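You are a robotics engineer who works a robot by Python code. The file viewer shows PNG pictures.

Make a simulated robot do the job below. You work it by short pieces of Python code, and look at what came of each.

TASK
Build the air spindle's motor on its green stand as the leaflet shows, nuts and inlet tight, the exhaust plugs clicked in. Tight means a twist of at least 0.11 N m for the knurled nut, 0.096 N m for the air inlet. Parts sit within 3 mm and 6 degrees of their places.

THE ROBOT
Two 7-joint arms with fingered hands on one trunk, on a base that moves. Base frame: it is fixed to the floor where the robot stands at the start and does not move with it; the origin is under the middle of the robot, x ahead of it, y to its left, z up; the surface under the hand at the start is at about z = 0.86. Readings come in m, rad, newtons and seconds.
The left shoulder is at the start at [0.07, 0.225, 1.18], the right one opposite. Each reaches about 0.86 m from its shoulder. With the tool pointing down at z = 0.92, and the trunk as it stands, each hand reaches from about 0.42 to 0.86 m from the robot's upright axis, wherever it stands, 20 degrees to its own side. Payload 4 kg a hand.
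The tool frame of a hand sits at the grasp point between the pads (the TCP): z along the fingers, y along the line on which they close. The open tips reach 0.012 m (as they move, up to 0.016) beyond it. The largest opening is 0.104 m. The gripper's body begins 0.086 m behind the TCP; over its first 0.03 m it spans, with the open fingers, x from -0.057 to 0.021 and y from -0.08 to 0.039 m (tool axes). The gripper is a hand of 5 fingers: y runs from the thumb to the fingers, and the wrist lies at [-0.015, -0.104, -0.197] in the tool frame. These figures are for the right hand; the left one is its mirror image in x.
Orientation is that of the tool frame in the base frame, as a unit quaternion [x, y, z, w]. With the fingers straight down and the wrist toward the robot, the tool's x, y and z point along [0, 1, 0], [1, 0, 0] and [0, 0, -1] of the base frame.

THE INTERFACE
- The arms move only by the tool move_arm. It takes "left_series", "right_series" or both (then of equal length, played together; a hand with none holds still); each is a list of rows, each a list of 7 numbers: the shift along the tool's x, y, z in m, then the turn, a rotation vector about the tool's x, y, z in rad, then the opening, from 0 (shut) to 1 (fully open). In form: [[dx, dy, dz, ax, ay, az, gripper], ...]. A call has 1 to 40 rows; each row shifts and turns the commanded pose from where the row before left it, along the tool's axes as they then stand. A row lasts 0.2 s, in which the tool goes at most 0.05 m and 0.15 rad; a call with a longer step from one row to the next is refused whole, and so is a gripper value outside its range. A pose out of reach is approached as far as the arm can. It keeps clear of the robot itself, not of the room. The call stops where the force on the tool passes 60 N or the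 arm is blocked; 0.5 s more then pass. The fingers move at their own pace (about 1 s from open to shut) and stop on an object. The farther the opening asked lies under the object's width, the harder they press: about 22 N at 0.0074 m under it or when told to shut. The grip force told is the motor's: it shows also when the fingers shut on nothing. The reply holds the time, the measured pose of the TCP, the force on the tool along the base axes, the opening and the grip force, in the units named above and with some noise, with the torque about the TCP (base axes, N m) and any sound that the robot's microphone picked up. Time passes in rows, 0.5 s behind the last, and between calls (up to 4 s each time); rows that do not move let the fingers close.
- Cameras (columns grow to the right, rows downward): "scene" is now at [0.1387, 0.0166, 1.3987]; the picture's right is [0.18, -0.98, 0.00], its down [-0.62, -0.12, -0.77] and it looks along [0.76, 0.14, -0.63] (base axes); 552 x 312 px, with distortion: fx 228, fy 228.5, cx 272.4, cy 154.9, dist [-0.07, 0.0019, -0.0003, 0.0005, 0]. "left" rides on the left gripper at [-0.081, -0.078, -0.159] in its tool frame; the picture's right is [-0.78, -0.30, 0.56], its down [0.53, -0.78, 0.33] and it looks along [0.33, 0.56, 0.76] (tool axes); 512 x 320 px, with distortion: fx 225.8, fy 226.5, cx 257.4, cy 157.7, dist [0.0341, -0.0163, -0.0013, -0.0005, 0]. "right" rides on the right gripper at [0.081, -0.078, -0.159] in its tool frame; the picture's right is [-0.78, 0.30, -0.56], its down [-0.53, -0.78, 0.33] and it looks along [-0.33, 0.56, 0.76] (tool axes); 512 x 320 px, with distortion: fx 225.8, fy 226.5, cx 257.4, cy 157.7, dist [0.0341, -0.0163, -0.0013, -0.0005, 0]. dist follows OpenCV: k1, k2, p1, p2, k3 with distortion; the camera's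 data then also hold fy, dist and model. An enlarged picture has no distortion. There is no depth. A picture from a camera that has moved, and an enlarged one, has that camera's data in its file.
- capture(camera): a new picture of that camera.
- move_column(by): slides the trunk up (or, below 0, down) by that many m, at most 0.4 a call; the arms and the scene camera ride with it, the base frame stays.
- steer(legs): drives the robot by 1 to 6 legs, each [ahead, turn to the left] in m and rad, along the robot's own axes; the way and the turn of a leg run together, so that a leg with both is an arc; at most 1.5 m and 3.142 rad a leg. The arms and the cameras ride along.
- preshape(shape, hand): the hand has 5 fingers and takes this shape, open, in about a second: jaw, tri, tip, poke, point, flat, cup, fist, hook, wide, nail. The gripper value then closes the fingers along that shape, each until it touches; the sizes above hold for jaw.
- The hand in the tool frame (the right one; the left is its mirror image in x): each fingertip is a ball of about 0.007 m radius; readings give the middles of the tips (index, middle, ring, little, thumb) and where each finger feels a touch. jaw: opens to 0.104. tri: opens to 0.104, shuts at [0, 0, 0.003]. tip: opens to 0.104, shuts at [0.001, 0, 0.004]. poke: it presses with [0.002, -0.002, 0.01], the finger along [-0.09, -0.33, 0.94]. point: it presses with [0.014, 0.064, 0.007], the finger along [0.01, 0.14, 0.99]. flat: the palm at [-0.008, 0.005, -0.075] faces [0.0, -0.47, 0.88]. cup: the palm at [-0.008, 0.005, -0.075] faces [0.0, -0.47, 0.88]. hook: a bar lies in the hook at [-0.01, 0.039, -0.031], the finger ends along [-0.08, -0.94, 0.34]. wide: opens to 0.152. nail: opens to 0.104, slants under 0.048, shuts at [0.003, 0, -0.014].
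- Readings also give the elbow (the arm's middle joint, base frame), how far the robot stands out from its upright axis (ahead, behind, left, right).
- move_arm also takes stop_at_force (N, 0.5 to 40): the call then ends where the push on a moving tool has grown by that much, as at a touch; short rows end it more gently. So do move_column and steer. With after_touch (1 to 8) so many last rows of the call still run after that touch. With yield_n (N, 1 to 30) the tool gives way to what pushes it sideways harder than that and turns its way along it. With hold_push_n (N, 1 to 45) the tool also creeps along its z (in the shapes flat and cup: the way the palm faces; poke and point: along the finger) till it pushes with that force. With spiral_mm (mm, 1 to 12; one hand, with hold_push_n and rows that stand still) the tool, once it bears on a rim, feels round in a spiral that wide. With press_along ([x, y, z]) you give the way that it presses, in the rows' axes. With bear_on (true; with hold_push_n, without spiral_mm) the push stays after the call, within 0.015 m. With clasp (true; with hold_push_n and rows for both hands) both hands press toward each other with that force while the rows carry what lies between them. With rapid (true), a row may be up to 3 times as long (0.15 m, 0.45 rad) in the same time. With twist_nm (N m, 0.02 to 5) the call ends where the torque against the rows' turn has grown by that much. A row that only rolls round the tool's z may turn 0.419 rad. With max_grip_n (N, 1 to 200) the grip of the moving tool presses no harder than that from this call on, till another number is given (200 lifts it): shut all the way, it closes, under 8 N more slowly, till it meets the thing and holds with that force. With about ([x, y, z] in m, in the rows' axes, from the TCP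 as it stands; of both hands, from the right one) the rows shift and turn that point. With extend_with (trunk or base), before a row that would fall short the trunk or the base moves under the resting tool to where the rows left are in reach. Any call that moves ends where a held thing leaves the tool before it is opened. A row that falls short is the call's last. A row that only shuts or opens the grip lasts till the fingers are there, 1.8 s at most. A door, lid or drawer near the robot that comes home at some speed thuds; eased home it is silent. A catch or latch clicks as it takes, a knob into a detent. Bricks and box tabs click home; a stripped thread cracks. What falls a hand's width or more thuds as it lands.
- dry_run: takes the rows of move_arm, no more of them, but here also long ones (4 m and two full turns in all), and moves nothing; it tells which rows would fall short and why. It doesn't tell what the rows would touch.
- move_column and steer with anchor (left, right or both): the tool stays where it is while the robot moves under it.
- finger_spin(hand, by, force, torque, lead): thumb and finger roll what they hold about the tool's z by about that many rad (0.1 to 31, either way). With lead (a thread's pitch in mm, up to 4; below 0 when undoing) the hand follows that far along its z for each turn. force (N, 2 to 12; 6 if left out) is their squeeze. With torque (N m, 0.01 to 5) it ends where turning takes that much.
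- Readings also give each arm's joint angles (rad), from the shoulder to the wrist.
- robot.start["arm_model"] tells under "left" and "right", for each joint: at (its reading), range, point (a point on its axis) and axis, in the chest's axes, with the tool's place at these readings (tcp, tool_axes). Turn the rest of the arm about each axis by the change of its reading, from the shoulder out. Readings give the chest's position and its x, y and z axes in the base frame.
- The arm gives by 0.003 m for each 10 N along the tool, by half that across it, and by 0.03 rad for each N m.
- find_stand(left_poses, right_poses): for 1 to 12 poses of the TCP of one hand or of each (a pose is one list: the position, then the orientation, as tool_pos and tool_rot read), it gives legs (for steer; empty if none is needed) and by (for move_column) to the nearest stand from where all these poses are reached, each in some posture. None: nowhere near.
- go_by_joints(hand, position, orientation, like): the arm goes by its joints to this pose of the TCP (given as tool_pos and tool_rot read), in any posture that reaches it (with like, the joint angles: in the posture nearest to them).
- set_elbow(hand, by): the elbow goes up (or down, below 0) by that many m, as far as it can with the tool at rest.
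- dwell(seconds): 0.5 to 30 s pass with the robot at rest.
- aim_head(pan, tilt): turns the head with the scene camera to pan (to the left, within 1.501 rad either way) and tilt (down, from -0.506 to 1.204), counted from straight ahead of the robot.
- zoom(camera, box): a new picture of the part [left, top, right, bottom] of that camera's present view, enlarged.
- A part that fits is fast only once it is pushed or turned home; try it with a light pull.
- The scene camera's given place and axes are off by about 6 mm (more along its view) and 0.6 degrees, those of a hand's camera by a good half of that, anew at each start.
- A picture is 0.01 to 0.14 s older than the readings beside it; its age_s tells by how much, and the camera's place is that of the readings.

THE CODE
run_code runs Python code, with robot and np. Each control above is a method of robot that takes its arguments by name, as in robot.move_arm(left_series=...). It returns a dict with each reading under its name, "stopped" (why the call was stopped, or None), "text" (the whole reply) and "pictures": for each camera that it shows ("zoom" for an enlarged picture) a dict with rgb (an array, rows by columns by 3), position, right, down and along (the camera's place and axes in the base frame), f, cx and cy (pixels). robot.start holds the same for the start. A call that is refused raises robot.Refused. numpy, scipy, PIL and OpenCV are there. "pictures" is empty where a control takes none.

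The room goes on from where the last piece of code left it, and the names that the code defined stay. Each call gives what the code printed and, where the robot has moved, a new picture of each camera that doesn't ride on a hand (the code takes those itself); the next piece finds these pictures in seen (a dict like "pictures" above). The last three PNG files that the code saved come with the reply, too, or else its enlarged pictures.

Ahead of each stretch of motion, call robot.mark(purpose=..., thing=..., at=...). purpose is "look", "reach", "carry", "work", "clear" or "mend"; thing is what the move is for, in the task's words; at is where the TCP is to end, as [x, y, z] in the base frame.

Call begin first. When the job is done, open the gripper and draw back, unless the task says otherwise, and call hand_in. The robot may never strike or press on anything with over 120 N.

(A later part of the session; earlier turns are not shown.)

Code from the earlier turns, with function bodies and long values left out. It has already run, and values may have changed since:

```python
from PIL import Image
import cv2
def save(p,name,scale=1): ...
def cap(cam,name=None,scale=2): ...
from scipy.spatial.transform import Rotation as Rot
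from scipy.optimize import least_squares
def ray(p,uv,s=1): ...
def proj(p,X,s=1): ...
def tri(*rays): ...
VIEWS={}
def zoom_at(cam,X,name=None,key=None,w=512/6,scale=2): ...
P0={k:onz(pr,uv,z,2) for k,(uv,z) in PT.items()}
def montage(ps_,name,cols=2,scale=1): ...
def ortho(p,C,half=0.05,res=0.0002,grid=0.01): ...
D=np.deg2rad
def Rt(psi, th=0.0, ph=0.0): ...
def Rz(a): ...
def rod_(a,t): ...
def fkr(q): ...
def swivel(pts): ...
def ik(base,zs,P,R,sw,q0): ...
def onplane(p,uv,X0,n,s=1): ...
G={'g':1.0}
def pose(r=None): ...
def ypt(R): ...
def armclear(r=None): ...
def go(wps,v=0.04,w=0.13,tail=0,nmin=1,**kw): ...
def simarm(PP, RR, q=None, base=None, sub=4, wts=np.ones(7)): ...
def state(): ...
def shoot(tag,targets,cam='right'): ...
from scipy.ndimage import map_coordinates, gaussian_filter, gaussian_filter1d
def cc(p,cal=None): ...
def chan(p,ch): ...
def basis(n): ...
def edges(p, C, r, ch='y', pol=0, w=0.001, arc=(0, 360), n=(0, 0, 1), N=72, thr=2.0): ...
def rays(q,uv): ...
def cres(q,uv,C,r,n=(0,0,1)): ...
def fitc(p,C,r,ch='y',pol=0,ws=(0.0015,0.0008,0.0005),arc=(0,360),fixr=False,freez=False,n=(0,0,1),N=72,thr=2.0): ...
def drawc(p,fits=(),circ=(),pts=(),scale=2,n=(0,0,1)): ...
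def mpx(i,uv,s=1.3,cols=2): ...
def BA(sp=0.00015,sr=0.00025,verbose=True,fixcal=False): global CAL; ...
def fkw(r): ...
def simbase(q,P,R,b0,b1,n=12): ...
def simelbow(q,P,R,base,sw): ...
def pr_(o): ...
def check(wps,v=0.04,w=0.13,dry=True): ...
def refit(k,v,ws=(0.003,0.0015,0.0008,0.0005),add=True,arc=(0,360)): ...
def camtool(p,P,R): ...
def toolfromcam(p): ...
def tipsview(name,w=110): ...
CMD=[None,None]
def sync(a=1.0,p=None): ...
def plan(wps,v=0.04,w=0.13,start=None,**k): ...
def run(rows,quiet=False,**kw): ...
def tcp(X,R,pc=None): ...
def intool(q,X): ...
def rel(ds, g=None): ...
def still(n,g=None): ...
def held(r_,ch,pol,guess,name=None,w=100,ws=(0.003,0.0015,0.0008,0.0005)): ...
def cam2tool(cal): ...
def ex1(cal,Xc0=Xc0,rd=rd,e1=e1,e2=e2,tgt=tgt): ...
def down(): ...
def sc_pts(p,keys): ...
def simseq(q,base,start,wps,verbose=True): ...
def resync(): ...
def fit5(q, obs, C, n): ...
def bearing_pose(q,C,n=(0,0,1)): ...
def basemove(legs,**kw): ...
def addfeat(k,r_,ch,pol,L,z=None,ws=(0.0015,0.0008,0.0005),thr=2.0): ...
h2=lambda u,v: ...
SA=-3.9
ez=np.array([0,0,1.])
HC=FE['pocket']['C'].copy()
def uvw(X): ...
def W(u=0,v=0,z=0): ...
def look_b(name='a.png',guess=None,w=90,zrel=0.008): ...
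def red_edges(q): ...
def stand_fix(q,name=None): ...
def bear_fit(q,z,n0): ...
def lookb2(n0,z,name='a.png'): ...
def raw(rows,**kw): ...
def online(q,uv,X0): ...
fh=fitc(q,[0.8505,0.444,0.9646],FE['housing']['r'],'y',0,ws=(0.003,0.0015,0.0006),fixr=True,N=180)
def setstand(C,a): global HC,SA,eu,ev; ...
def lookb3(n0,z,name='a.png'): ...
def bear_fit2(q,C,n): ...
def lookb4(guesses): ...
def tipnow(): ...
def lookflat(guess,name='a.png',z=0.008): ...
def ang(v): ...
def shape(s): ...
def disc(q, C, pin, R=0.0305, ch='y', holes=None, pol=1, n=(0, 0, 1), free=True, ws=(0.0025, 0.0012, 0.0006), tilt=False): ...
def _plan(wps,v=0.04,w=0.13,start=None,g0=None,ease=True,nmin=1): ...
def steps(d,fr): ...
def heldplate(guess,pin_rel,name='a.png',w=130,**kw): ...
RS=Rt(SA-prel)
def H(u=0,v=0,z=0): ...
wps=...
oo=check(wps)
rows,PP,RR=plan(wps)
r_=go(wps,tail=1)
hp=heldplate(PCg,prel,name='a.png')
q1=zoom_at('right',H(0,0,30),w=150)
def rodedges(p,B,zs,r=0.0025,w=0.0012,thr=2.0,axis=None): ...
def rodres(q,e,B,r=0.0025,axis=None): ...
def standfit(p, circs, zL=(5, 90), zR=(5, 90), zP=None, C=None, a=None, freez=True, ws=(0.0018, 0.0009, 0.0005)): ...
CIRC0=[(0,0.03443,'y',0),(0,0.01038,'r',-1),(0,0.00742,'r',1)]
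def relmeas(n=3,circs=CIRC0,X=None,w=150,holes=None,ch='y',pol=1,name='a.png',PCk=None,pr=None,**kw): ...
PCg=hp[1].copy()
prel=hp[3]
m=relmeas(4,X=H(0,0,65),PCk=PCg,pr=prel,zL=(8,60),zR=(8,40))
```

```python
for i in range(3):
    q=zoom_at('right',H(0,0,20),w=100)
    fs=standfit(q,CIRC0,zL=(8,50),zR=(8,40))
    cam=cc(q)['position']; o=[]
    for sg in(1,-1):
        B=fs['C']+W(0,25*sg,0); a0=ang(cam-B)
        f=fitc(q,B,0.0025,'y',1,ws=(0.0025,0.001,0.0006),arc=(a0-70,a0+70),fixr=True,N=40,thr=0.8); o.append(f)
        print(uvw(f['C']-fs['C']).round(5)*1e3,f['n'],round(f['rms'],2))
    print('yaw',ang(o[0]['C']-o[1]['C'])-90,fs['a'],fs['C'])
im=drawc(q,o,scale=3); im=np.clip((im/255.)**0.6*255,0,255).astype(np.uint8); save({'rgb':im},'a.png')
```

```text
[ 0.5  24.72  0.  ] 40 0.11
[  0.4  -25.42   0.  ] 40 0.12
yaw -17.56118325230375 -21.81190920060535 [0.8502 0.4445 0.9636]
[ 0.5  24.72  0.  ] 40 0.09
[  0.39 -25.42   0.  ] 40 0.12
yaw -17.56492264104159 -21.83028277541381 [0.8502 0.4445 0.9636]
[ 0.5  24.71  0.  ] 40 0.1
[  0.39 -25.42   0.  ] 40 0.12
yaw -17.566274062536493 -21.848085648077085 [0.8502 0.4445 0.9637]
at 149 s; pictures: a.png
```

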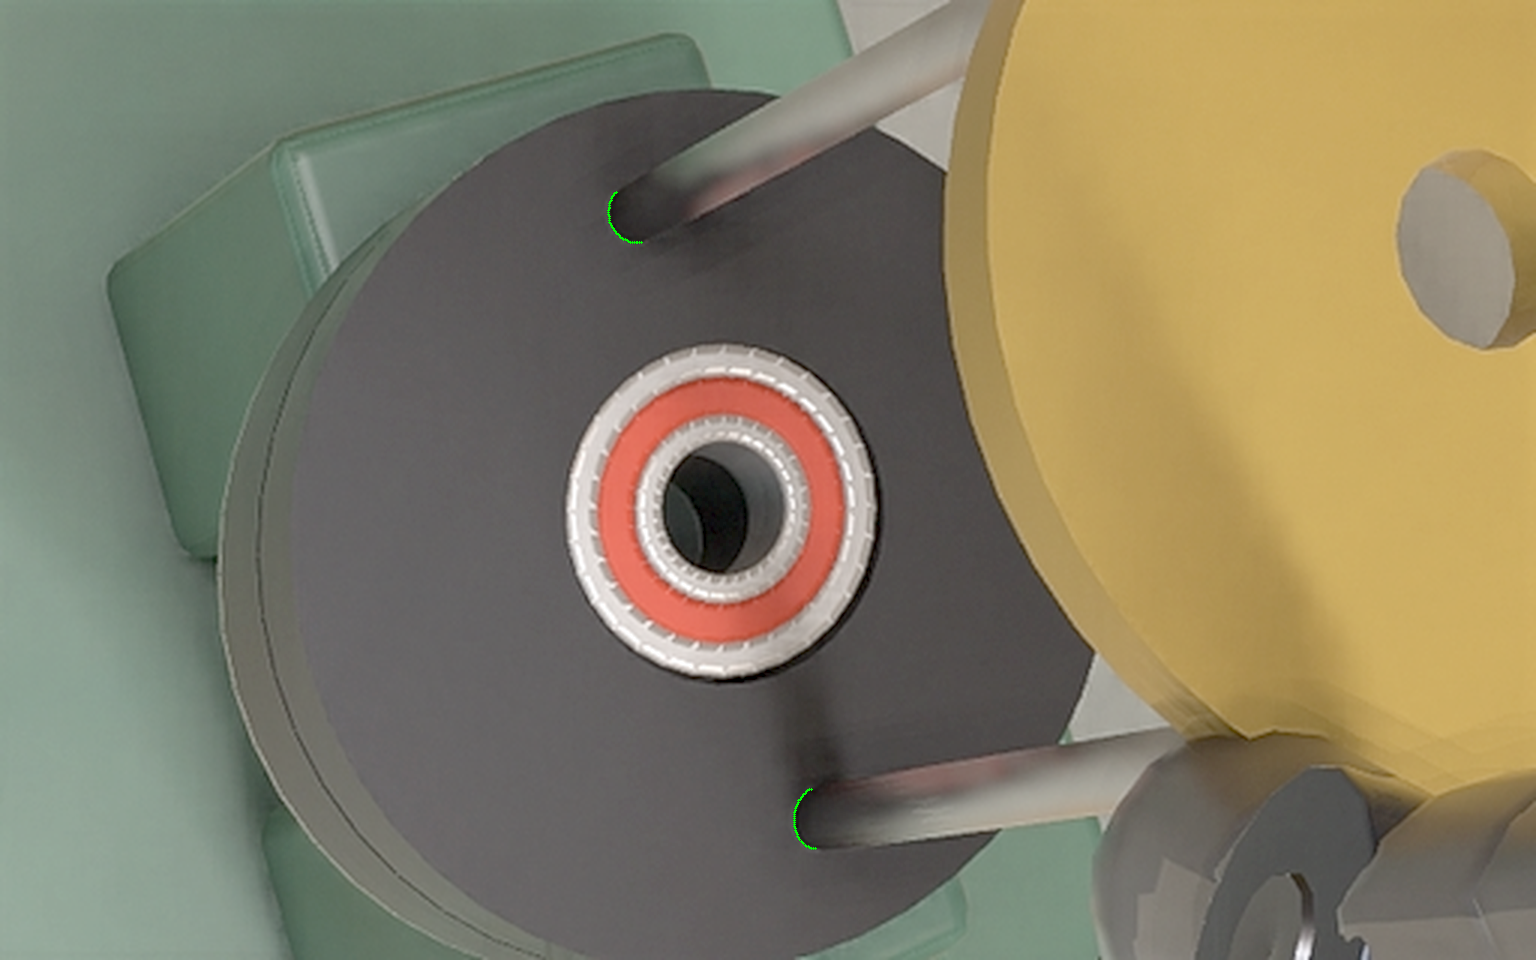

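```python
setstand(np.array([0.8502,0.44455,0.9640])+W(0.45,-0.35),-17.56)
def corr(off,dyaw,n,pc):
    # commanded pose after moving the held part by -off (uv mm), turning it by -dyaw and levelling it
    P,R=CMD; X=P+R@pc
    Q=Rot.from_rotvec([0,0,D(-dyaw)]).as_matrix()@Rot.align_vectors([ez],[n])[0].as_matrix()
    R2=Q@R; X2=X-W(off[0],off[1]); return X2-R2@pc,R2
def rowsto(poses,g=None):
    P,R=CMD; rows=[]; g=G['g'] if g is None else g/0.104
    for P2,R2 in poses:
        rows.append([float(x) for x in np.r_[R.T@(P2-P),Rot.from_matrix(R.T@R2).as_rotvec(),g]]); P,R=P2,R2
    return rows
P2,R2=corr((-1.45,0.15),-18.69+17.56,m[4:7],PCg)
r_=run(rowsto([(P2-ez*z*1e-3,R2) for z in(4,8,11,14,17,21,26,30)]),stop_at_force=3)
print(r_['right_touch'])
hp=heldplate(PCg,prel,name='a.png',w=150); print(uvw(hp[0]['C']-HC)*1e3)
```

```text
time_s 151.5 | stopped None | right_tool_pos [0.853, 0.4432, 1.0476] | right_force [-0.5, -1.3, -1.0] | right_torque [-0.02, 0.0, -0.02] | right_finger_gap 0.0517 | right_finger_force 9.8 | right_joint angles [1.084, 1.47, -1.365, 1.396, -1.962, 0.721, -2.508] | 
  >> right_touch: [[0.0081, 0.0283, 0.0044], [-0.0076, 0.0278, 0.0041], -, -, [0.0023, -0.0306, 0.0034]]
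  >> right joints allow a turn about the tool's z of: [2.094, -0.175]
  >> stops so far: 1
  meas-cmd mm [ 0.9 -0.6 -1.1] deg [-0.16  0.01 -0.09] ypt [28.98, -0.69, -0.41] swivel,clear (10.9, 0.148)
[[0.0081, 0.0283, 0.0044], [-0.0076, 0.0278, 0.0041], None, None, [0.0023, -0.0306, 0.0034]]
centre in tool mm [ 0.98 -0.11  1.65] n in tool [-0.0034 -0.0036 -1.    ] n world [-0.0128  0.0006  0.9999] pin rel -46.62 [25, 26, 41, 48]
[ 0.2258 -0.3135 81.3582]
at 152 s; pictures: scene, a.png
```

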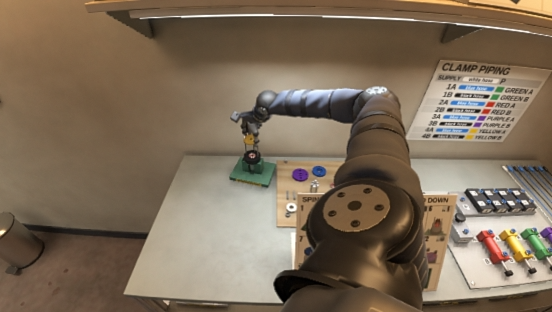

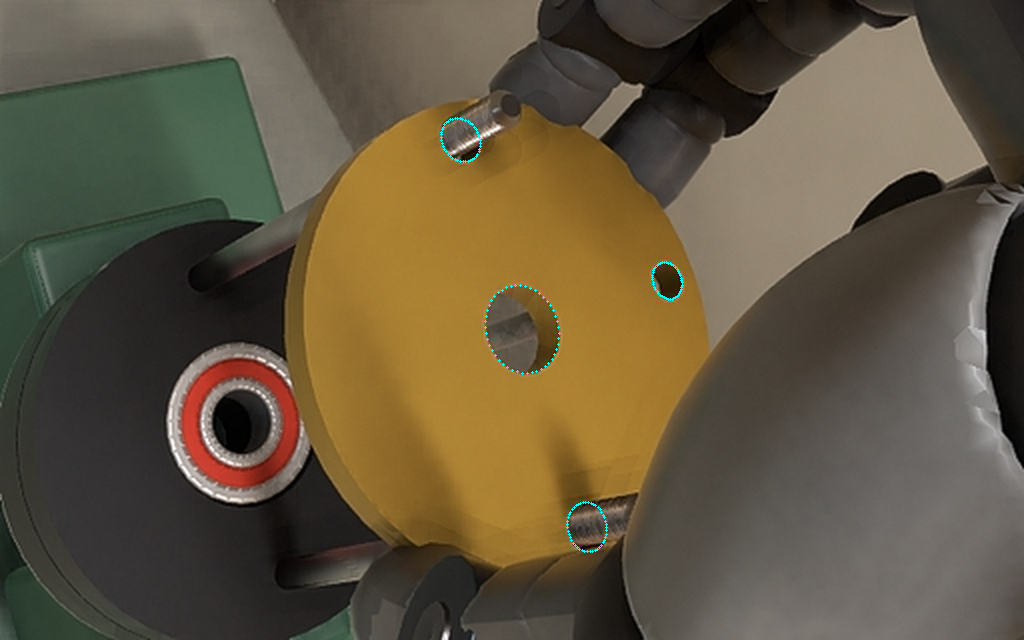

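```python
r_=run(rel([[0,0,-0.005]]*11,0.0),stop_at_force=3)
print(r_['right_touch'])
hp=heldplate(PCg,prel,name='a.png',w=170); print(uvw(hp[0]['C']-HC)*1e3)
```

```text
time_s 154.1 | stopped None | right_tool_pos [0.8522, 0.4427, 0.9921] | right_force [-2.5, 2.2, -0.9] | right_torque [-0.02, 0.0, 0.0] | right_finger_gap 0.0514 | right_finger_force 9.9 | right_joint angles [1.087, 1.408, -1.518, 1.318, -1.995, 0.578, -2.436] | 
  >> right_touch: [[0.0078, 0.0282, 0.0036], [-0.0081, 0.0263, 0.0043], -, -, [0.0009, -0.031, 0.0026]]
  >> right joints allow a turn about the tool's z of: [1.92, 0.0]
  >> stops so far: 1
  meas-cmd mm [ 0.1 -1.1 -1.6] deg [-0.3   0.23  0.  ] ypt [29.08, -0.71, -0.15] swivel,clear (17.5, 0.139)
[[0.0078, 0.0282, 0.0036], [-0.0081, 0.0263, 0.0043], None, None, [0.0009, -0.031, 0.0026]]
centre in tool mm [ 1.48 -0.22  1.08] n in tool [-0.008   0.0022 -1.    ] n world [-0.0032  0.0006  1.    ] pin rel -46.5 [34, 35, 35, 48]
[-0.5158  1.213  26.3179]
at 154 s; pictures: scene, a.png
```

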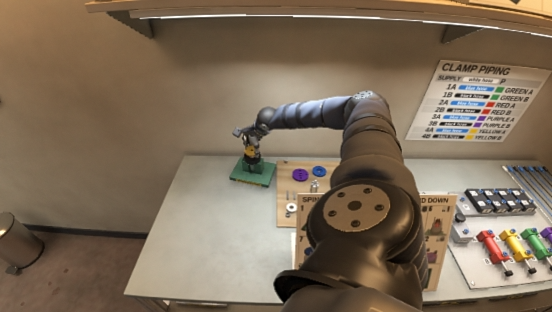

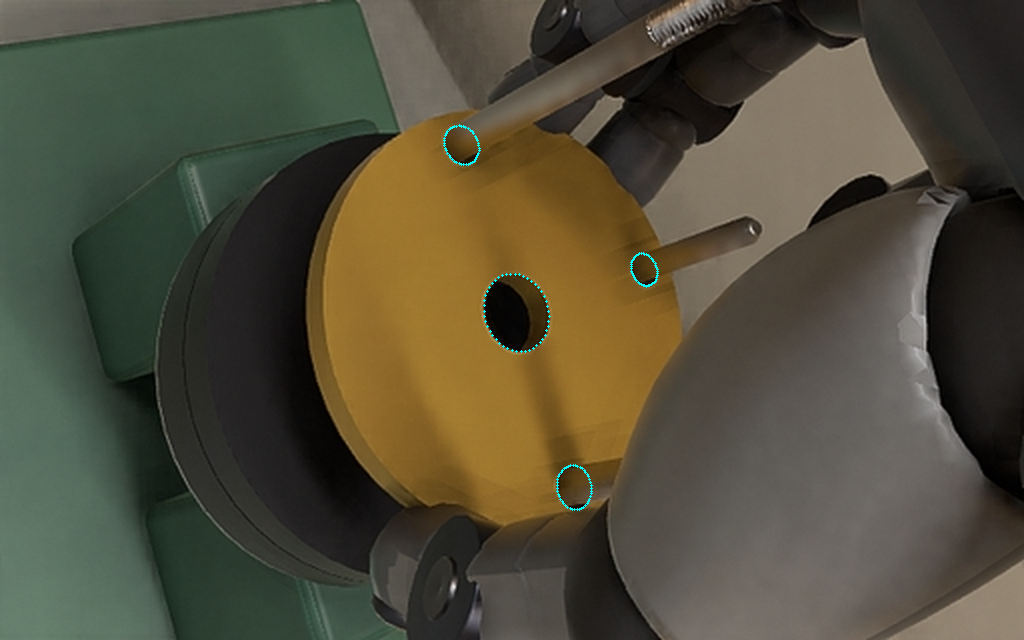

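```python
r_=run(rel([[-0.0004,0.0005,-0.003],[-0.0003,0.0004,-0.003]]+[[0,0,-0.002]]*4,0.0),stop_at_force=3.5)
print(r_['right_touch'])
hp=heldplate(PCg,prel,name='a.png',w=190); print(uvw(hp[0]['C']-HC)*1e3)
```

```text
time_s 156.2 | stopped stopped in row 6 (right hand): the force on the tool changed by as much as was asked; the commanded pose now lies on the row's line, as far along as the tool got | right_tool_pos [0.8539, 0.4443, 0.9809] | right_force [1.3, 0.0, 0.3] | right_torque [0.1, 0.09, -0.02] | right_finger_gap 0.0514 | right_finger_force 9.6 | right_joint angles [1.063, 1.389, -1.525, 1.29, -1.988, 0.541, -2.429] | 
  >> right_touch: [[0.0082, 0.0269, 0.0035], [-0.0068, 0.0258, 0.0034], -, -, [0.0006, -0.0309, 0.003]]
  >> right joints allow a turn about the tool's z of: [1.92, 0.0]
  >> stops so far: 1
  >> stopped in row 6 (right hand): the force on the tool changed by as much as was asked; the commanded pose now lies on the row's line, as far along as the tool got
  meas-cmd mm [ 2.4 -0.   1.8] deg [ 0.43  0.31 -0.25] ypt [28.82, -0.08, -0.31] swivel,clear (18.8, 0.135)
[[0.0082, 0.0269, 0.0035], [-0.0068, 0.0258, 0.0034], None, None, [0.0006, -0.0309, 0.003]]
centre in tool mm [ 1.37 -0.48  1.62] n in tool [ 0.0021 -0.0064 -1.    ] n world [-0.0117 -0.004   0.9999] pin rel -46.4 [38, 32, 38, 46]
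[-0.7952 -1.0252 13.3669]
at 156 s; pictures: scene, a.png
```

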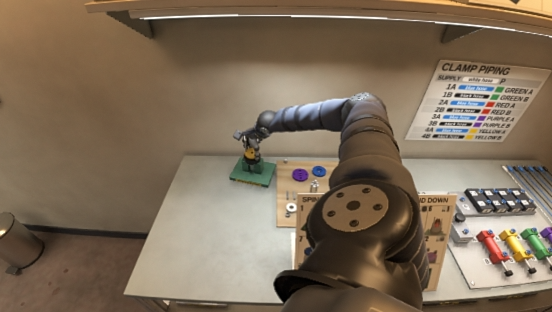

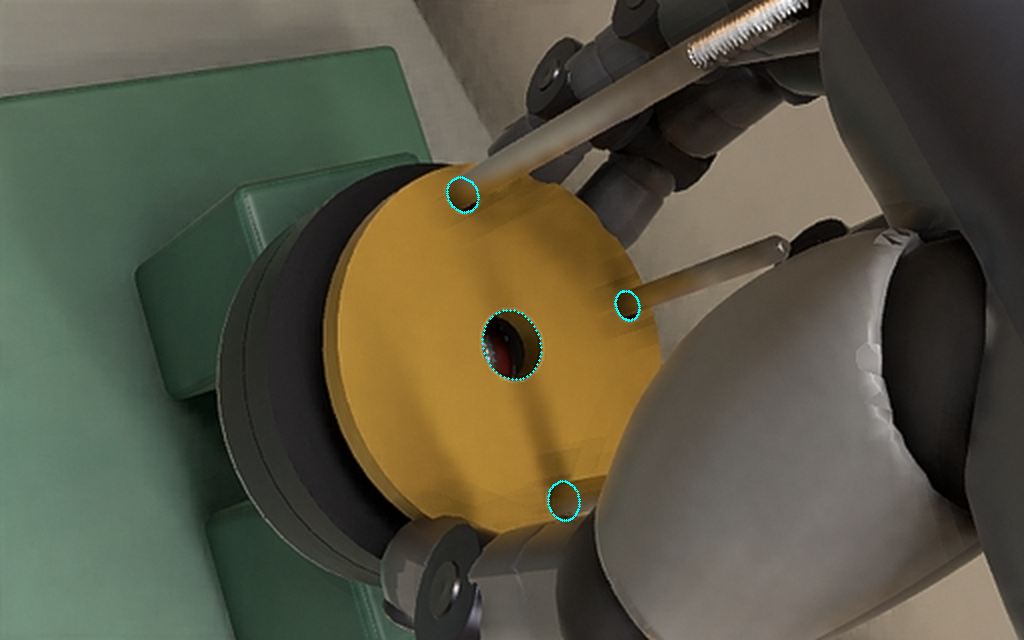

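```python
robot.mark(purpose='clear',thing='gold plate',at=[float(x) for x in H(0,0,125)])
CMD[0][:2]=tcp(H(0,0,0),CMD[1],PCg)[:2]*0.5+CMD[0][:2]*0.5
r_=run(still(1,0.067)+rel([[0,0,z] for z in(0.008,0.02,0.03,0.035,0.02)],0.067))
print(r_['right_touch'])
q=zoom_at('right',H(0,0,25),w=130)
f=disc(q,H(0,0,5),SA,tilt=True); print(uvw(f['C']-HC)*1e3,f['pin'],f['n'],f['cnt'])
fh=fitc(q,HC,0.03443,'y',0,ws=(0.002,0.001,0.0006),freez=True,N=180); print(uvw(fh['C']-HC)*1e3,fh['n'])
save({'rgb':drawc(q,[f,fh])},'a.png'); cap('right','b.png')
```

```text
time_s 158.7 | stopped None | right_tool_pos [0.8524, 0.4451, 1.0928] | right_force [0.7, -0.4, -0.4] | right_torque [-0.01, -0.01, 0.0] | right_finger_gap 0.0681 | right_finger_force 0.1 | right_joint angles [1.213, 1.501, -1.379, 1.431, -1.923, 0.831, -2.559] | 
  >> right joints allow a turn about the tool's z of: [2.094, -0.175]
  >> stops so far: 1
  meas-cmd mm [ 1.   1.3 -1.1] deg [ 0.26  0.01 -0.15] ypt [28.92, -0.38, -0.49] swivel,clear (6.4, 0.157)
Traceback (most recent call last):
  File "code108", line 4, in <module>
    print(r_['right_touch'])
          ~~^^^^^^^^^^^^^^^
KeyError: 'right_touch'
at 159 s; pictures: scene
```

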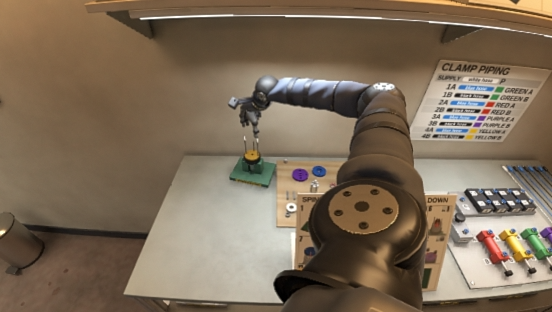

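```python
q=zoom_at('right',H(0,0,25),w=130)
f=disc(q,H(0,0,5),SA,tilt=True); print(uvw(f['C']-HC)*1e3,f['pin'],f['n'],f['cnt'])
fh=fitc(q,HC,0.03443,'y',0,ws=(0.002,0.001,0.0006),freez=True,N=180); print(uvw(fh['C']-HC)*1e3,fh['n'])
save({'rgb':drawc(q,[f,fh])},'a.png'); cap('right','b.png')
print([k for k in VIEWS if 'rot' in k or 'van' in k or 'leaf' in k or 'panel' in k]); print(list(VIEWS.keys())); print(P0)
```

```text
[-0.9851  1.4943  5.2818] -17.479885570724235 [ 0.0022 -0.001   1.    ] [34, 34, 36, 47]
[-0.923   1.5155 -0.127 ] 143
['0_rotor', '8_vanes', '8_rotor', '11_vanes', '11_rotor']
['0_b1', '0_gold', '0_rotor', '0_cyl', '0_blue', '0_purple', '0_white', '0_inlet', '0_v1', '0_v5', '0_b2', '0_n1', '0_standL', '1_b1', '1_b2', '1_gold', '1_blue', '1_cyl', '1_n2', '1_inlet', '1_p1', '1_sleeve', '2_b1', '2_b2', '2_gold_p', '2_cyl_bore', '3_b2', '3_gold_p', '3_gold_a', '3_n2', '3_inlet', '4_b2', '5_gold', '5_inlet', '5_n2', '6_standtop', '6_stand', '6_purple', '6_blue', '6_gold', '6_cyl', '6_n1', '6_b1', '6_housing', '6_rods', '7_housing', '7_purple', '7_blue', '7_gold', '7_cyl', '7_n1', '7_b1', '8_housing', '8_rodL', '8_rodR', '8_pin', '8_vanes', '8_rotor', '8_blue', '8_gold', '8_cyl', '8_purple', '9_purple', '9_blue', '10_h', '11_housing', '11_rodsR', '11_rodsL', '11_vanes', '11_rotor', '11_blue', '11_gold', '11_cyl', '11_purple', '11_b1', '11_n1']
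{'b1': array([0.7777, 0.1191, 0.852 ]), 'b2': array([ 0.9013, -0.0744,  0.852 ]), 'gold': array([0.8598, 0.0493, 0.85  ]), 'rotor': array([0.7235, 0.2197, 0.926 ]), 'cyl': array([ 0.6277, -0.0757,  0.885 ]), 'v1': array([0.6221, 0.1997, 0.906 ]), 'v5': array([0.6116, 0.0553, 0.906 ]), 'blue': array([0.864 , 0.1621, 0.853 ]), 'white': array([0.6559, 0.3013, 0.879 ]), 'sleeve': array([0.7416, 0.049 , 0.946 ]), 'purple': array([0.8225, 0.2469, 0.879 ]), 'n1': array([0.9067, 0.3003, 0.883 ]), 'n2': array([ 0.8272, -0.0502,  0.857 ]), 'inlet': array([ 0.7607, -0.0667,  0.88  ]), 'p1': array([ 0.6737, -0.024 ,  0.893 ]), 'p2': array([ 0.6697, -0.0791,  0.893 ])}
at 159 s; pictures: a.png, b.png
```

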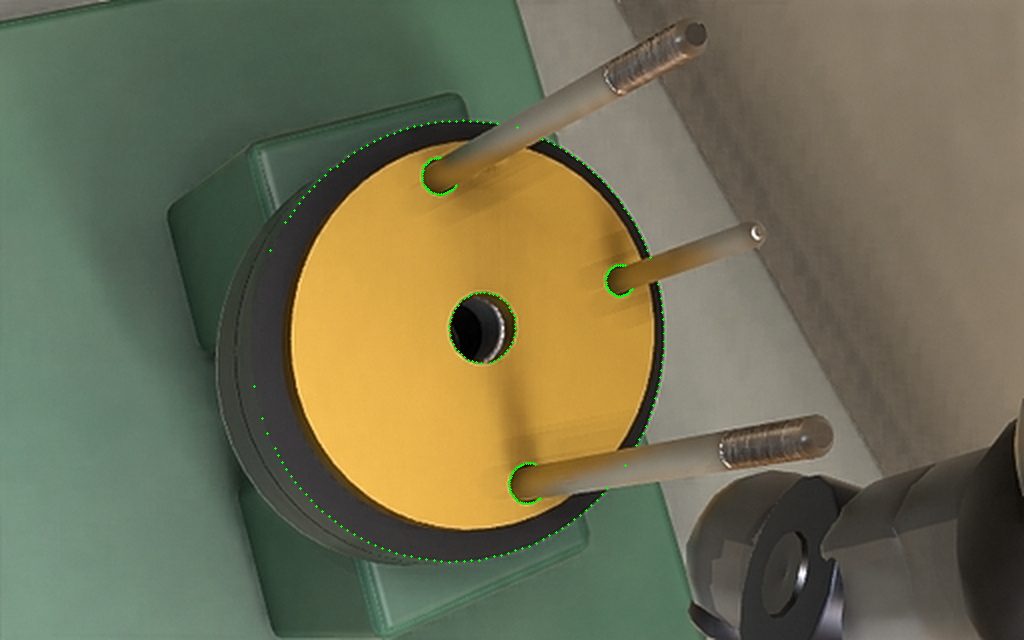

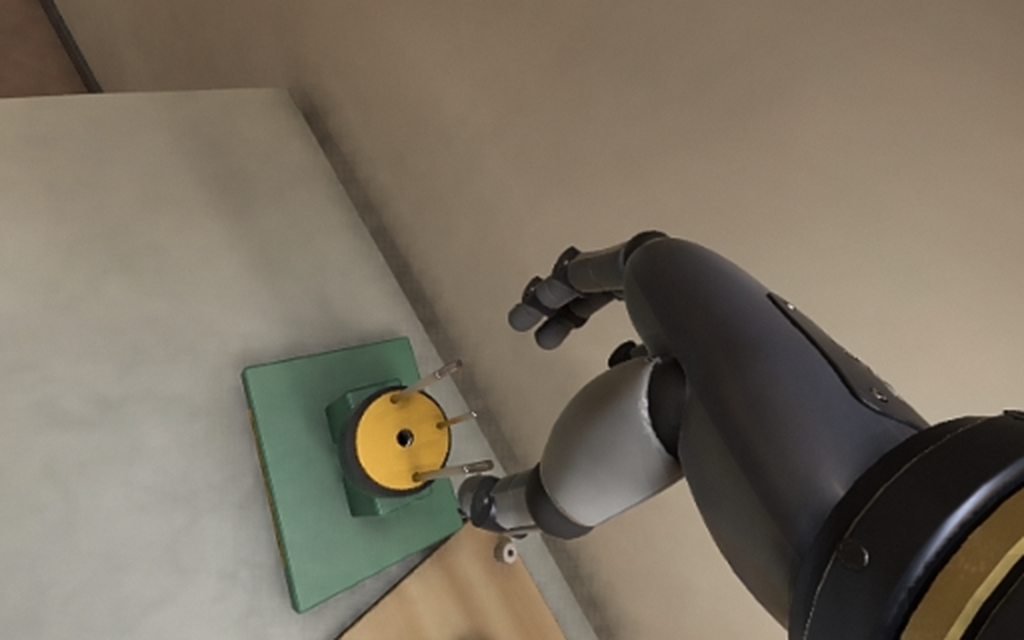

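```python
import os
print(sorted(os.listdir('.')))
montage([VIEWS[k] for k in['0_rotor','8_rotor','11_rotor','8_vanes','11_vanes','0_v1']],'a.png',cols=2,scale=2)
p=cap('scene','b.png',3)
```

```text
['.link', '.mark', '.new', '.shown', 'a.png', 'b.png', 'c.png', 'now.json', 'pics', 'printed.txt']
at 159 s; pictures: b.png
```

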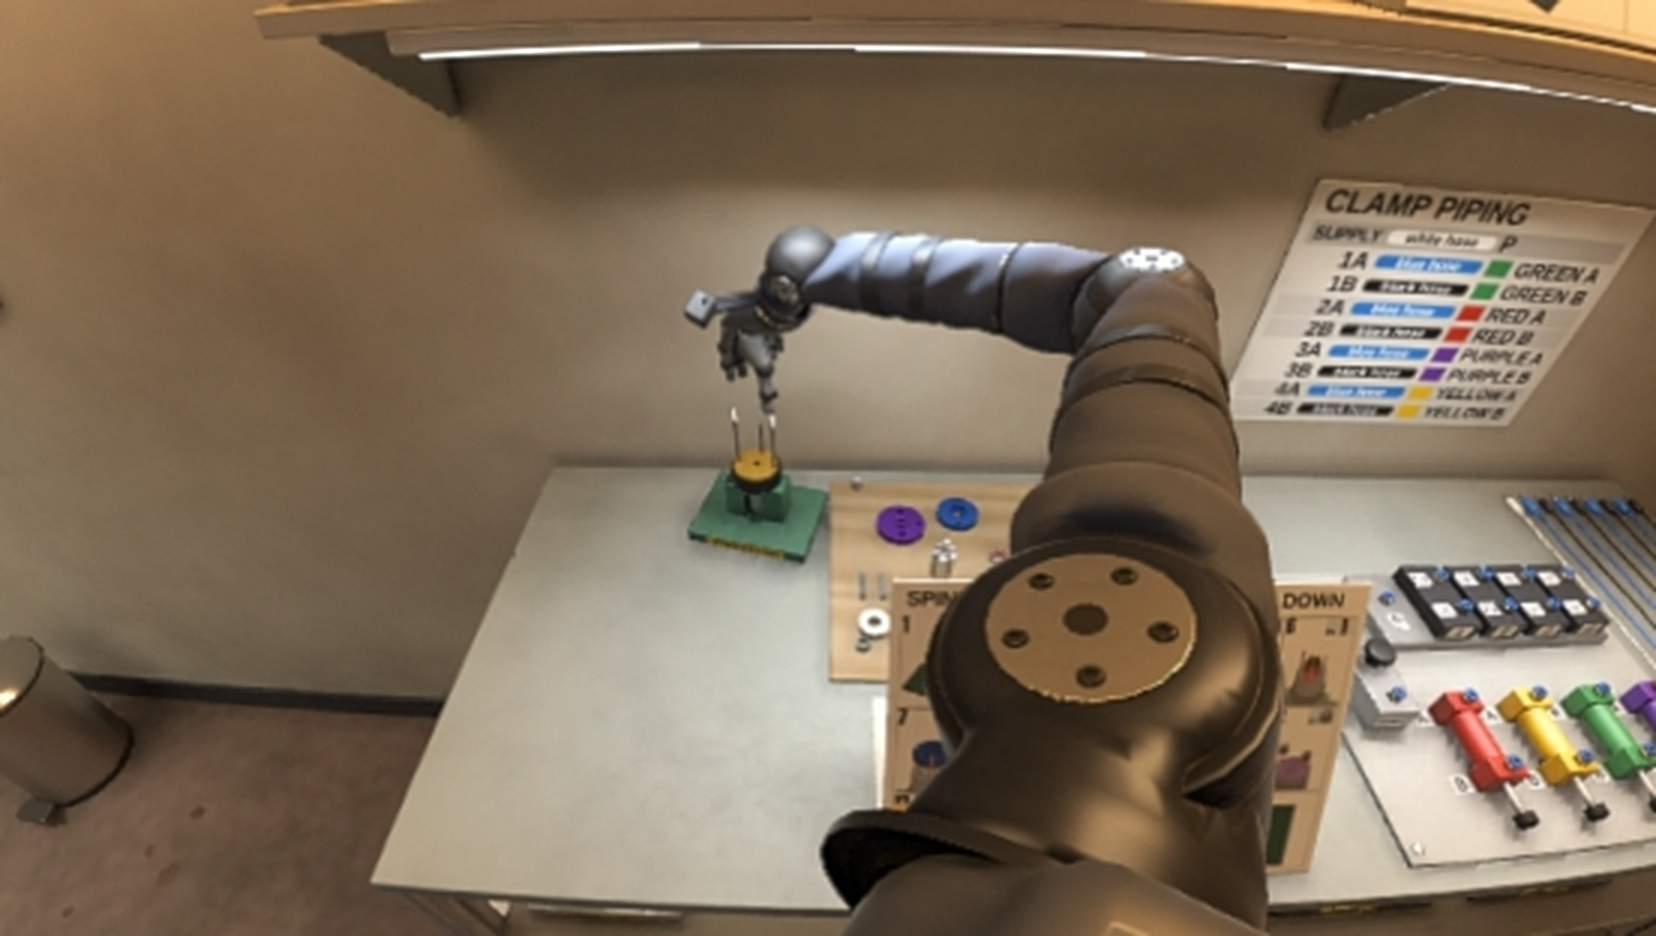

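```python
ims=[np.asarray(VIEWS[k]['rgb']).astype(np.uint8) for k in['0_rotor','8_rotor','11_rotor','8_vanes','11_vanes','0_v1']]
ims=[cv2.resize(i,(768,480),interpolation=cv2.INTER_CUBIC) for i in ims]
Image.fromarray(np.vstack([np.hstack(ims[i:i+2]) for i in(0,2,4)])).save('m1.png')
L=sorted(os.listdir('pics')); print(len(L),L[:40])
```

```text
1112 ['000_left.json', '000_left.png', '000_right.json', '000_right.png', '000_scene.json', '000_scene.png', '001_scene.json', '001_scene.png', '002_zoom.json', '002_zoom.png', '003_zoom.json', '003_zoom.png', '004_zoom.json', '004_zoom.png', '005_zoom.json', '005_zoom.png', '006_zoom.json', '006_zoom.png', '007_zoom.json', '007_zoom.png', '008_zoom.json', '008_zoom.png', '009_left.json', '009_left.png', '010_right.json', '010_right.png', '011_scene.json', '011_scene.png', '012_zoom.json', '012_zoom.png', '013_zoom.json', '013_zoom.png', '014_zoom.json', '014_zoom.png', '015_zoom.json', '015_zoom.png', '016_zoom.json', '016_zoom.png', '017_zoom.json', '017_zoom.png']
at 159 s; pictures: m1.png
```

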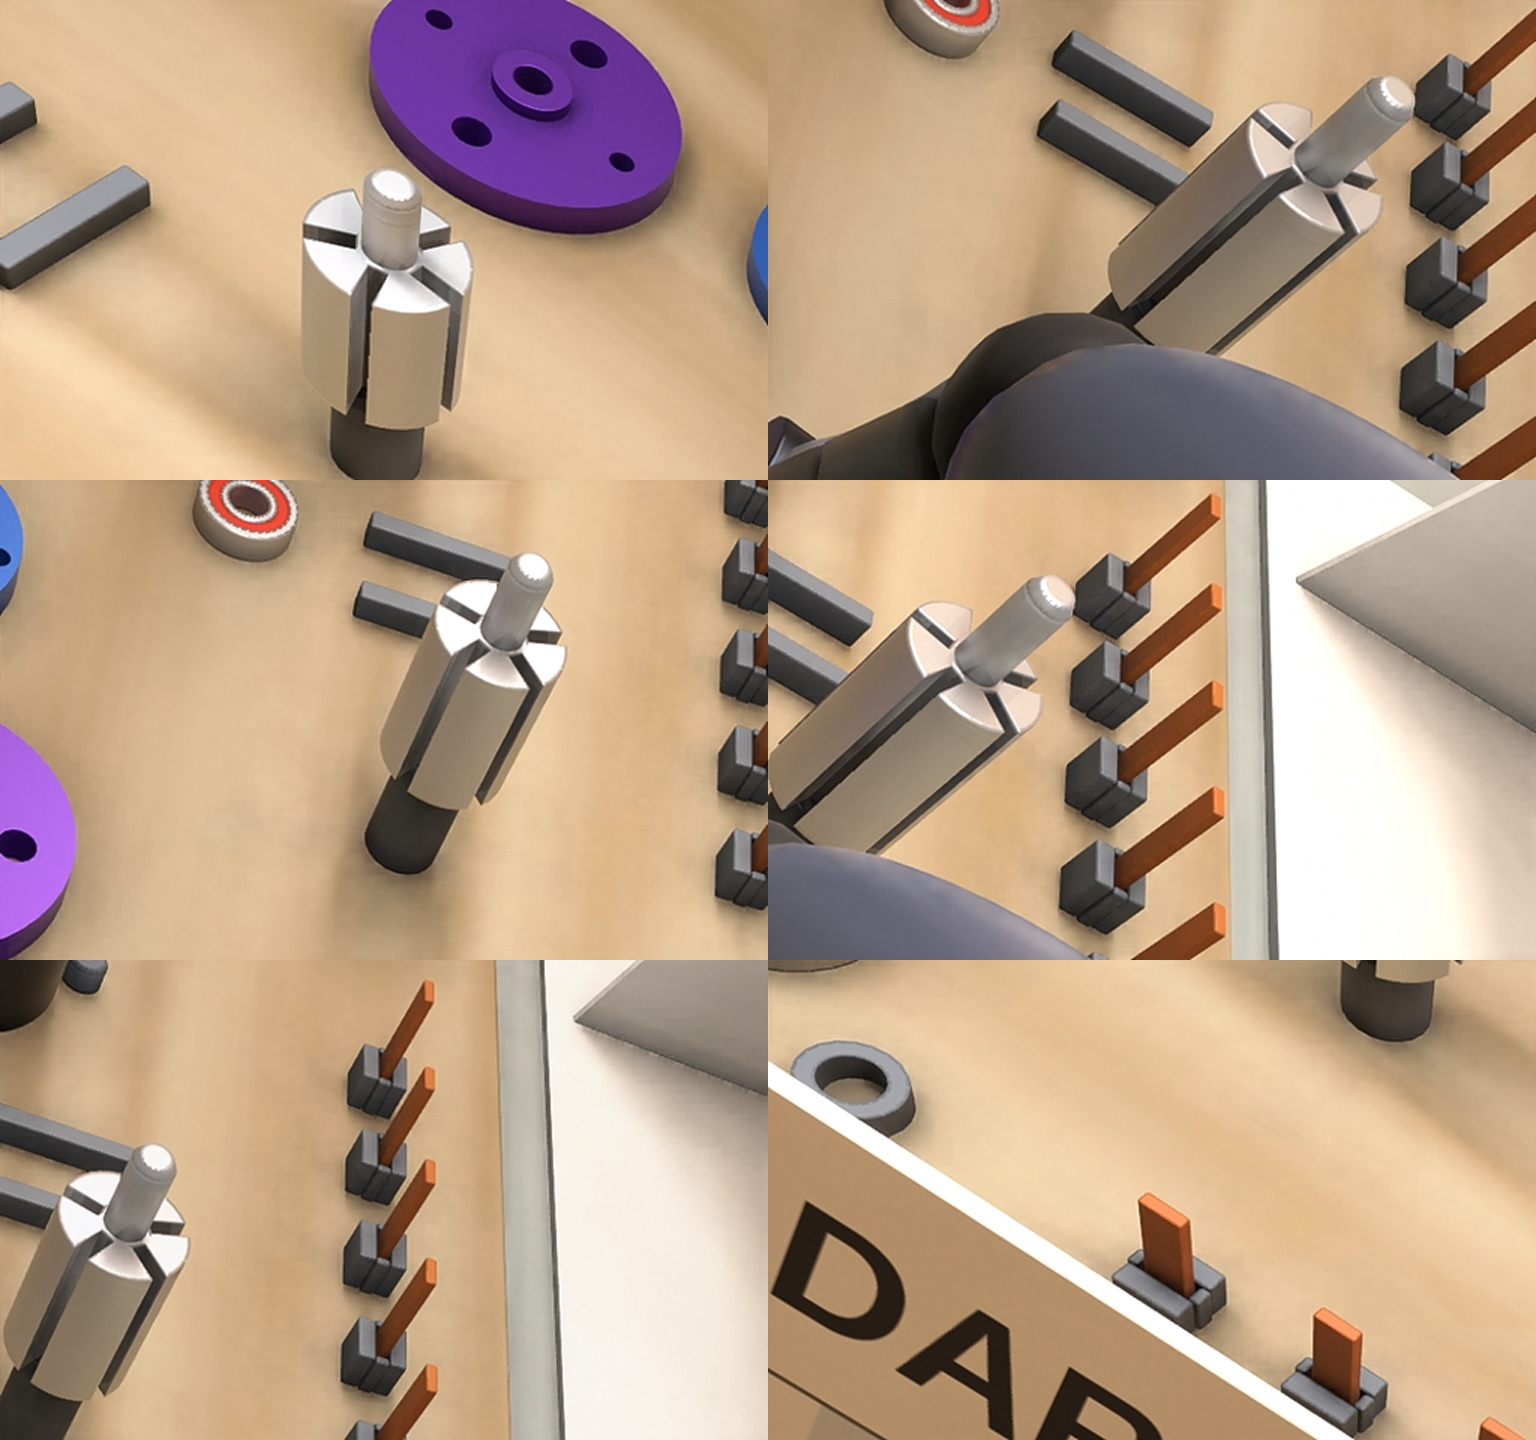

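```python
zs=[f for f in L if f.endswith('zoom.png')][:24]
ims=[cv2.resize(np.array(Image.open('pics/'+f).convert('RGB')),(384,220)) for f in zs]
for i,f in zip(ims,zs): cv2.putText(i,f[:3],(5,20),0,0.7,(255,255,0),2)
Image.fromarray(np.vstack([np.hstack(ims[i:i+4]) for i in range(0,24,4)])).save('m2.png')
```

```text
at 159 s; pictures: m2.png
```

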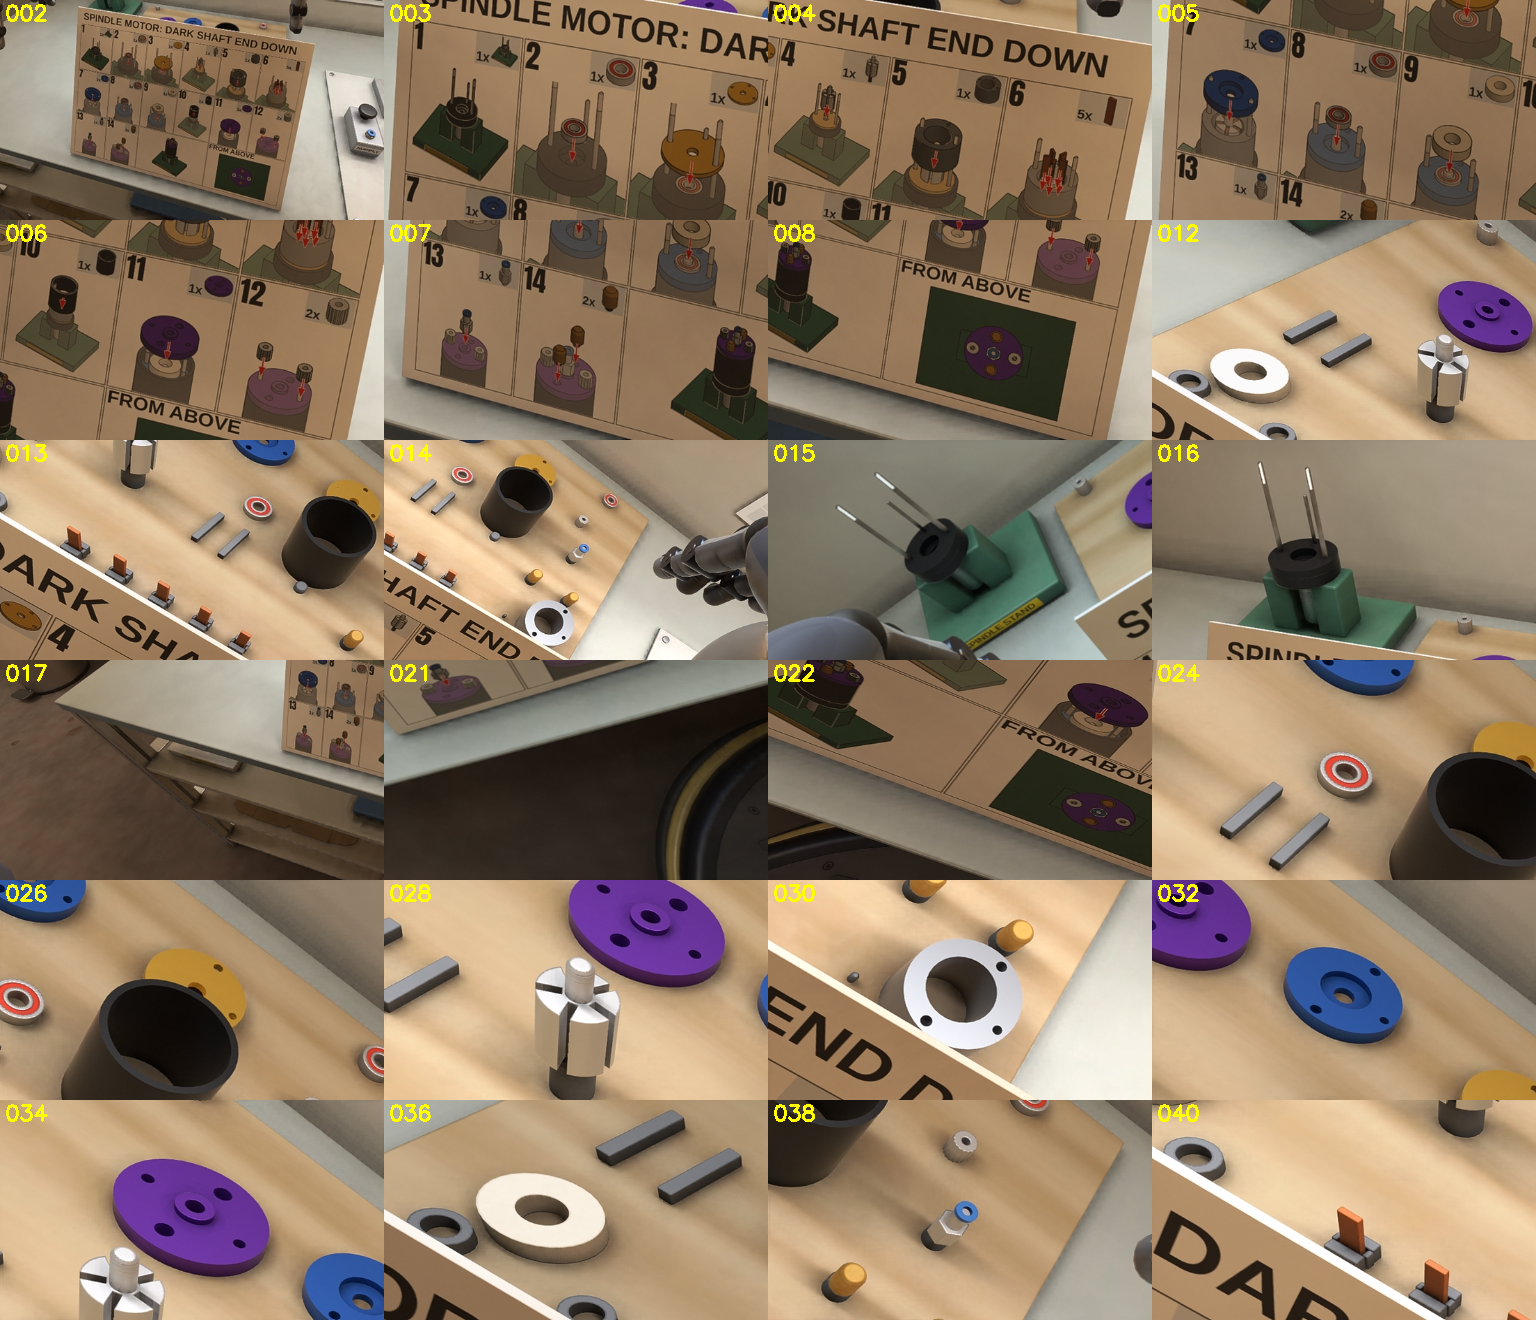

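```python
a=np.array(Image.open('pics/004_zoom.png').convert('RGB')); b=np.array(Image.open('pics/005_zoom.png').convert('RGB')); print(a.shape)
def up(i,k): 
    i=cv2.resize(i,None,fx=k,fy=k,interpolation=cv2.INTER_CUBIC).astype(float); return np.clip((i/180.)**0.8*255,0,255).astype(np.uint8)
Image.fromarray(up(a[60:,:],3)).save('m1.png'); Image.fromarray(up(b[:260,:],3)).save('m2.png')
# multi-view measure of rotor
for k in['0_rotor','8_rotor','11_rotor']: print(k,np.round(cc(VIEWS[k])['position'],3),VIEWS[k]['rgb'].shape)
```

```text
(315, 552, 3)
0_rotor [0.41  0.029 1.358] (320, 512, 3)
8_rotor [0.886 0.529 1.142] (320, 512, 3)
11_rotor [0.812 0.538 1.236] (320, 512, 3)
at 159 s; pictures: m1.png, m2.png
```

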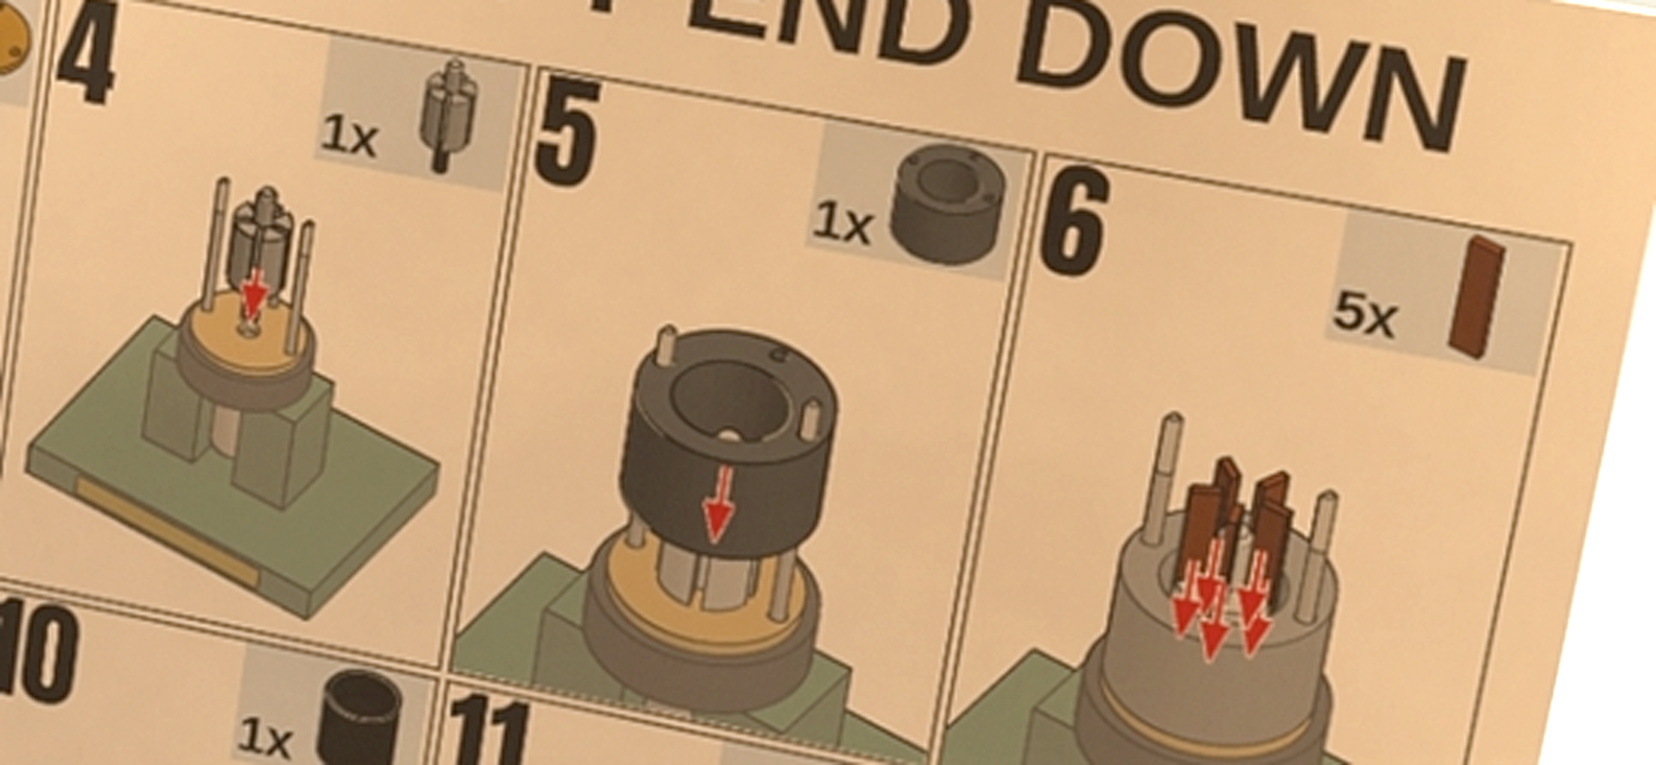

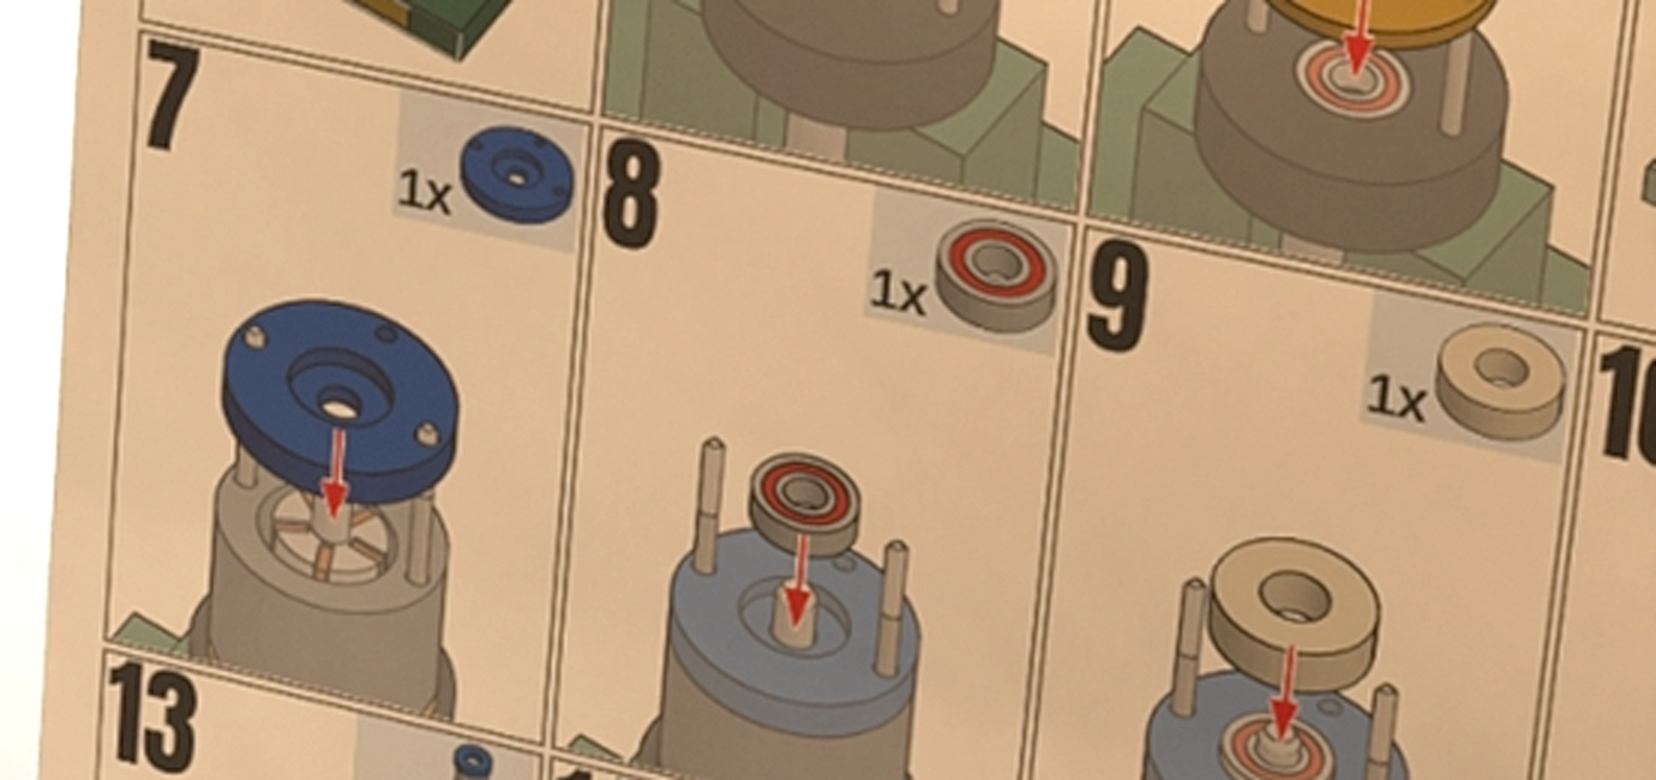

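```python
tops={'0_rotor':(392/1.5,184/1.5),'8_rotor':((1395-768)/1.5,96/1.5),'11_rotor':(533/1.5,(567-480)/1.5)}
rs=[ray(cc(VIEWS[k]),uv) for k,uv in tops.items()]
print(tri(*rs)); print(tri(*rs[1:]))
```

```text
(array([0.711 , 0.212 , 0.9576]), [0.0006054571933207121, 0.0010568227134464753, 0.0007109680296511848])
(array([0.7095, 0.2093, 0.9555]), [0.0006856606897173965, 0.0006856606897172751])
at 159 s; pictures: none, as the robot has not moved
```

```python
RT=np.array([0.711,0.212,0.9576])
out=[]
for z in(0.9375,0.940):
    out.append(np.hstack([ortho(cc(VIEWS[k]),np.array([RT[0],RT[1],z]),half=0.025,res=0.0001,grid=0.005) for k in tops]))
Image.fromarray(np.vstack(out)).save('m1.png')
```

```text
at 159 s; pictures: m1.png
```

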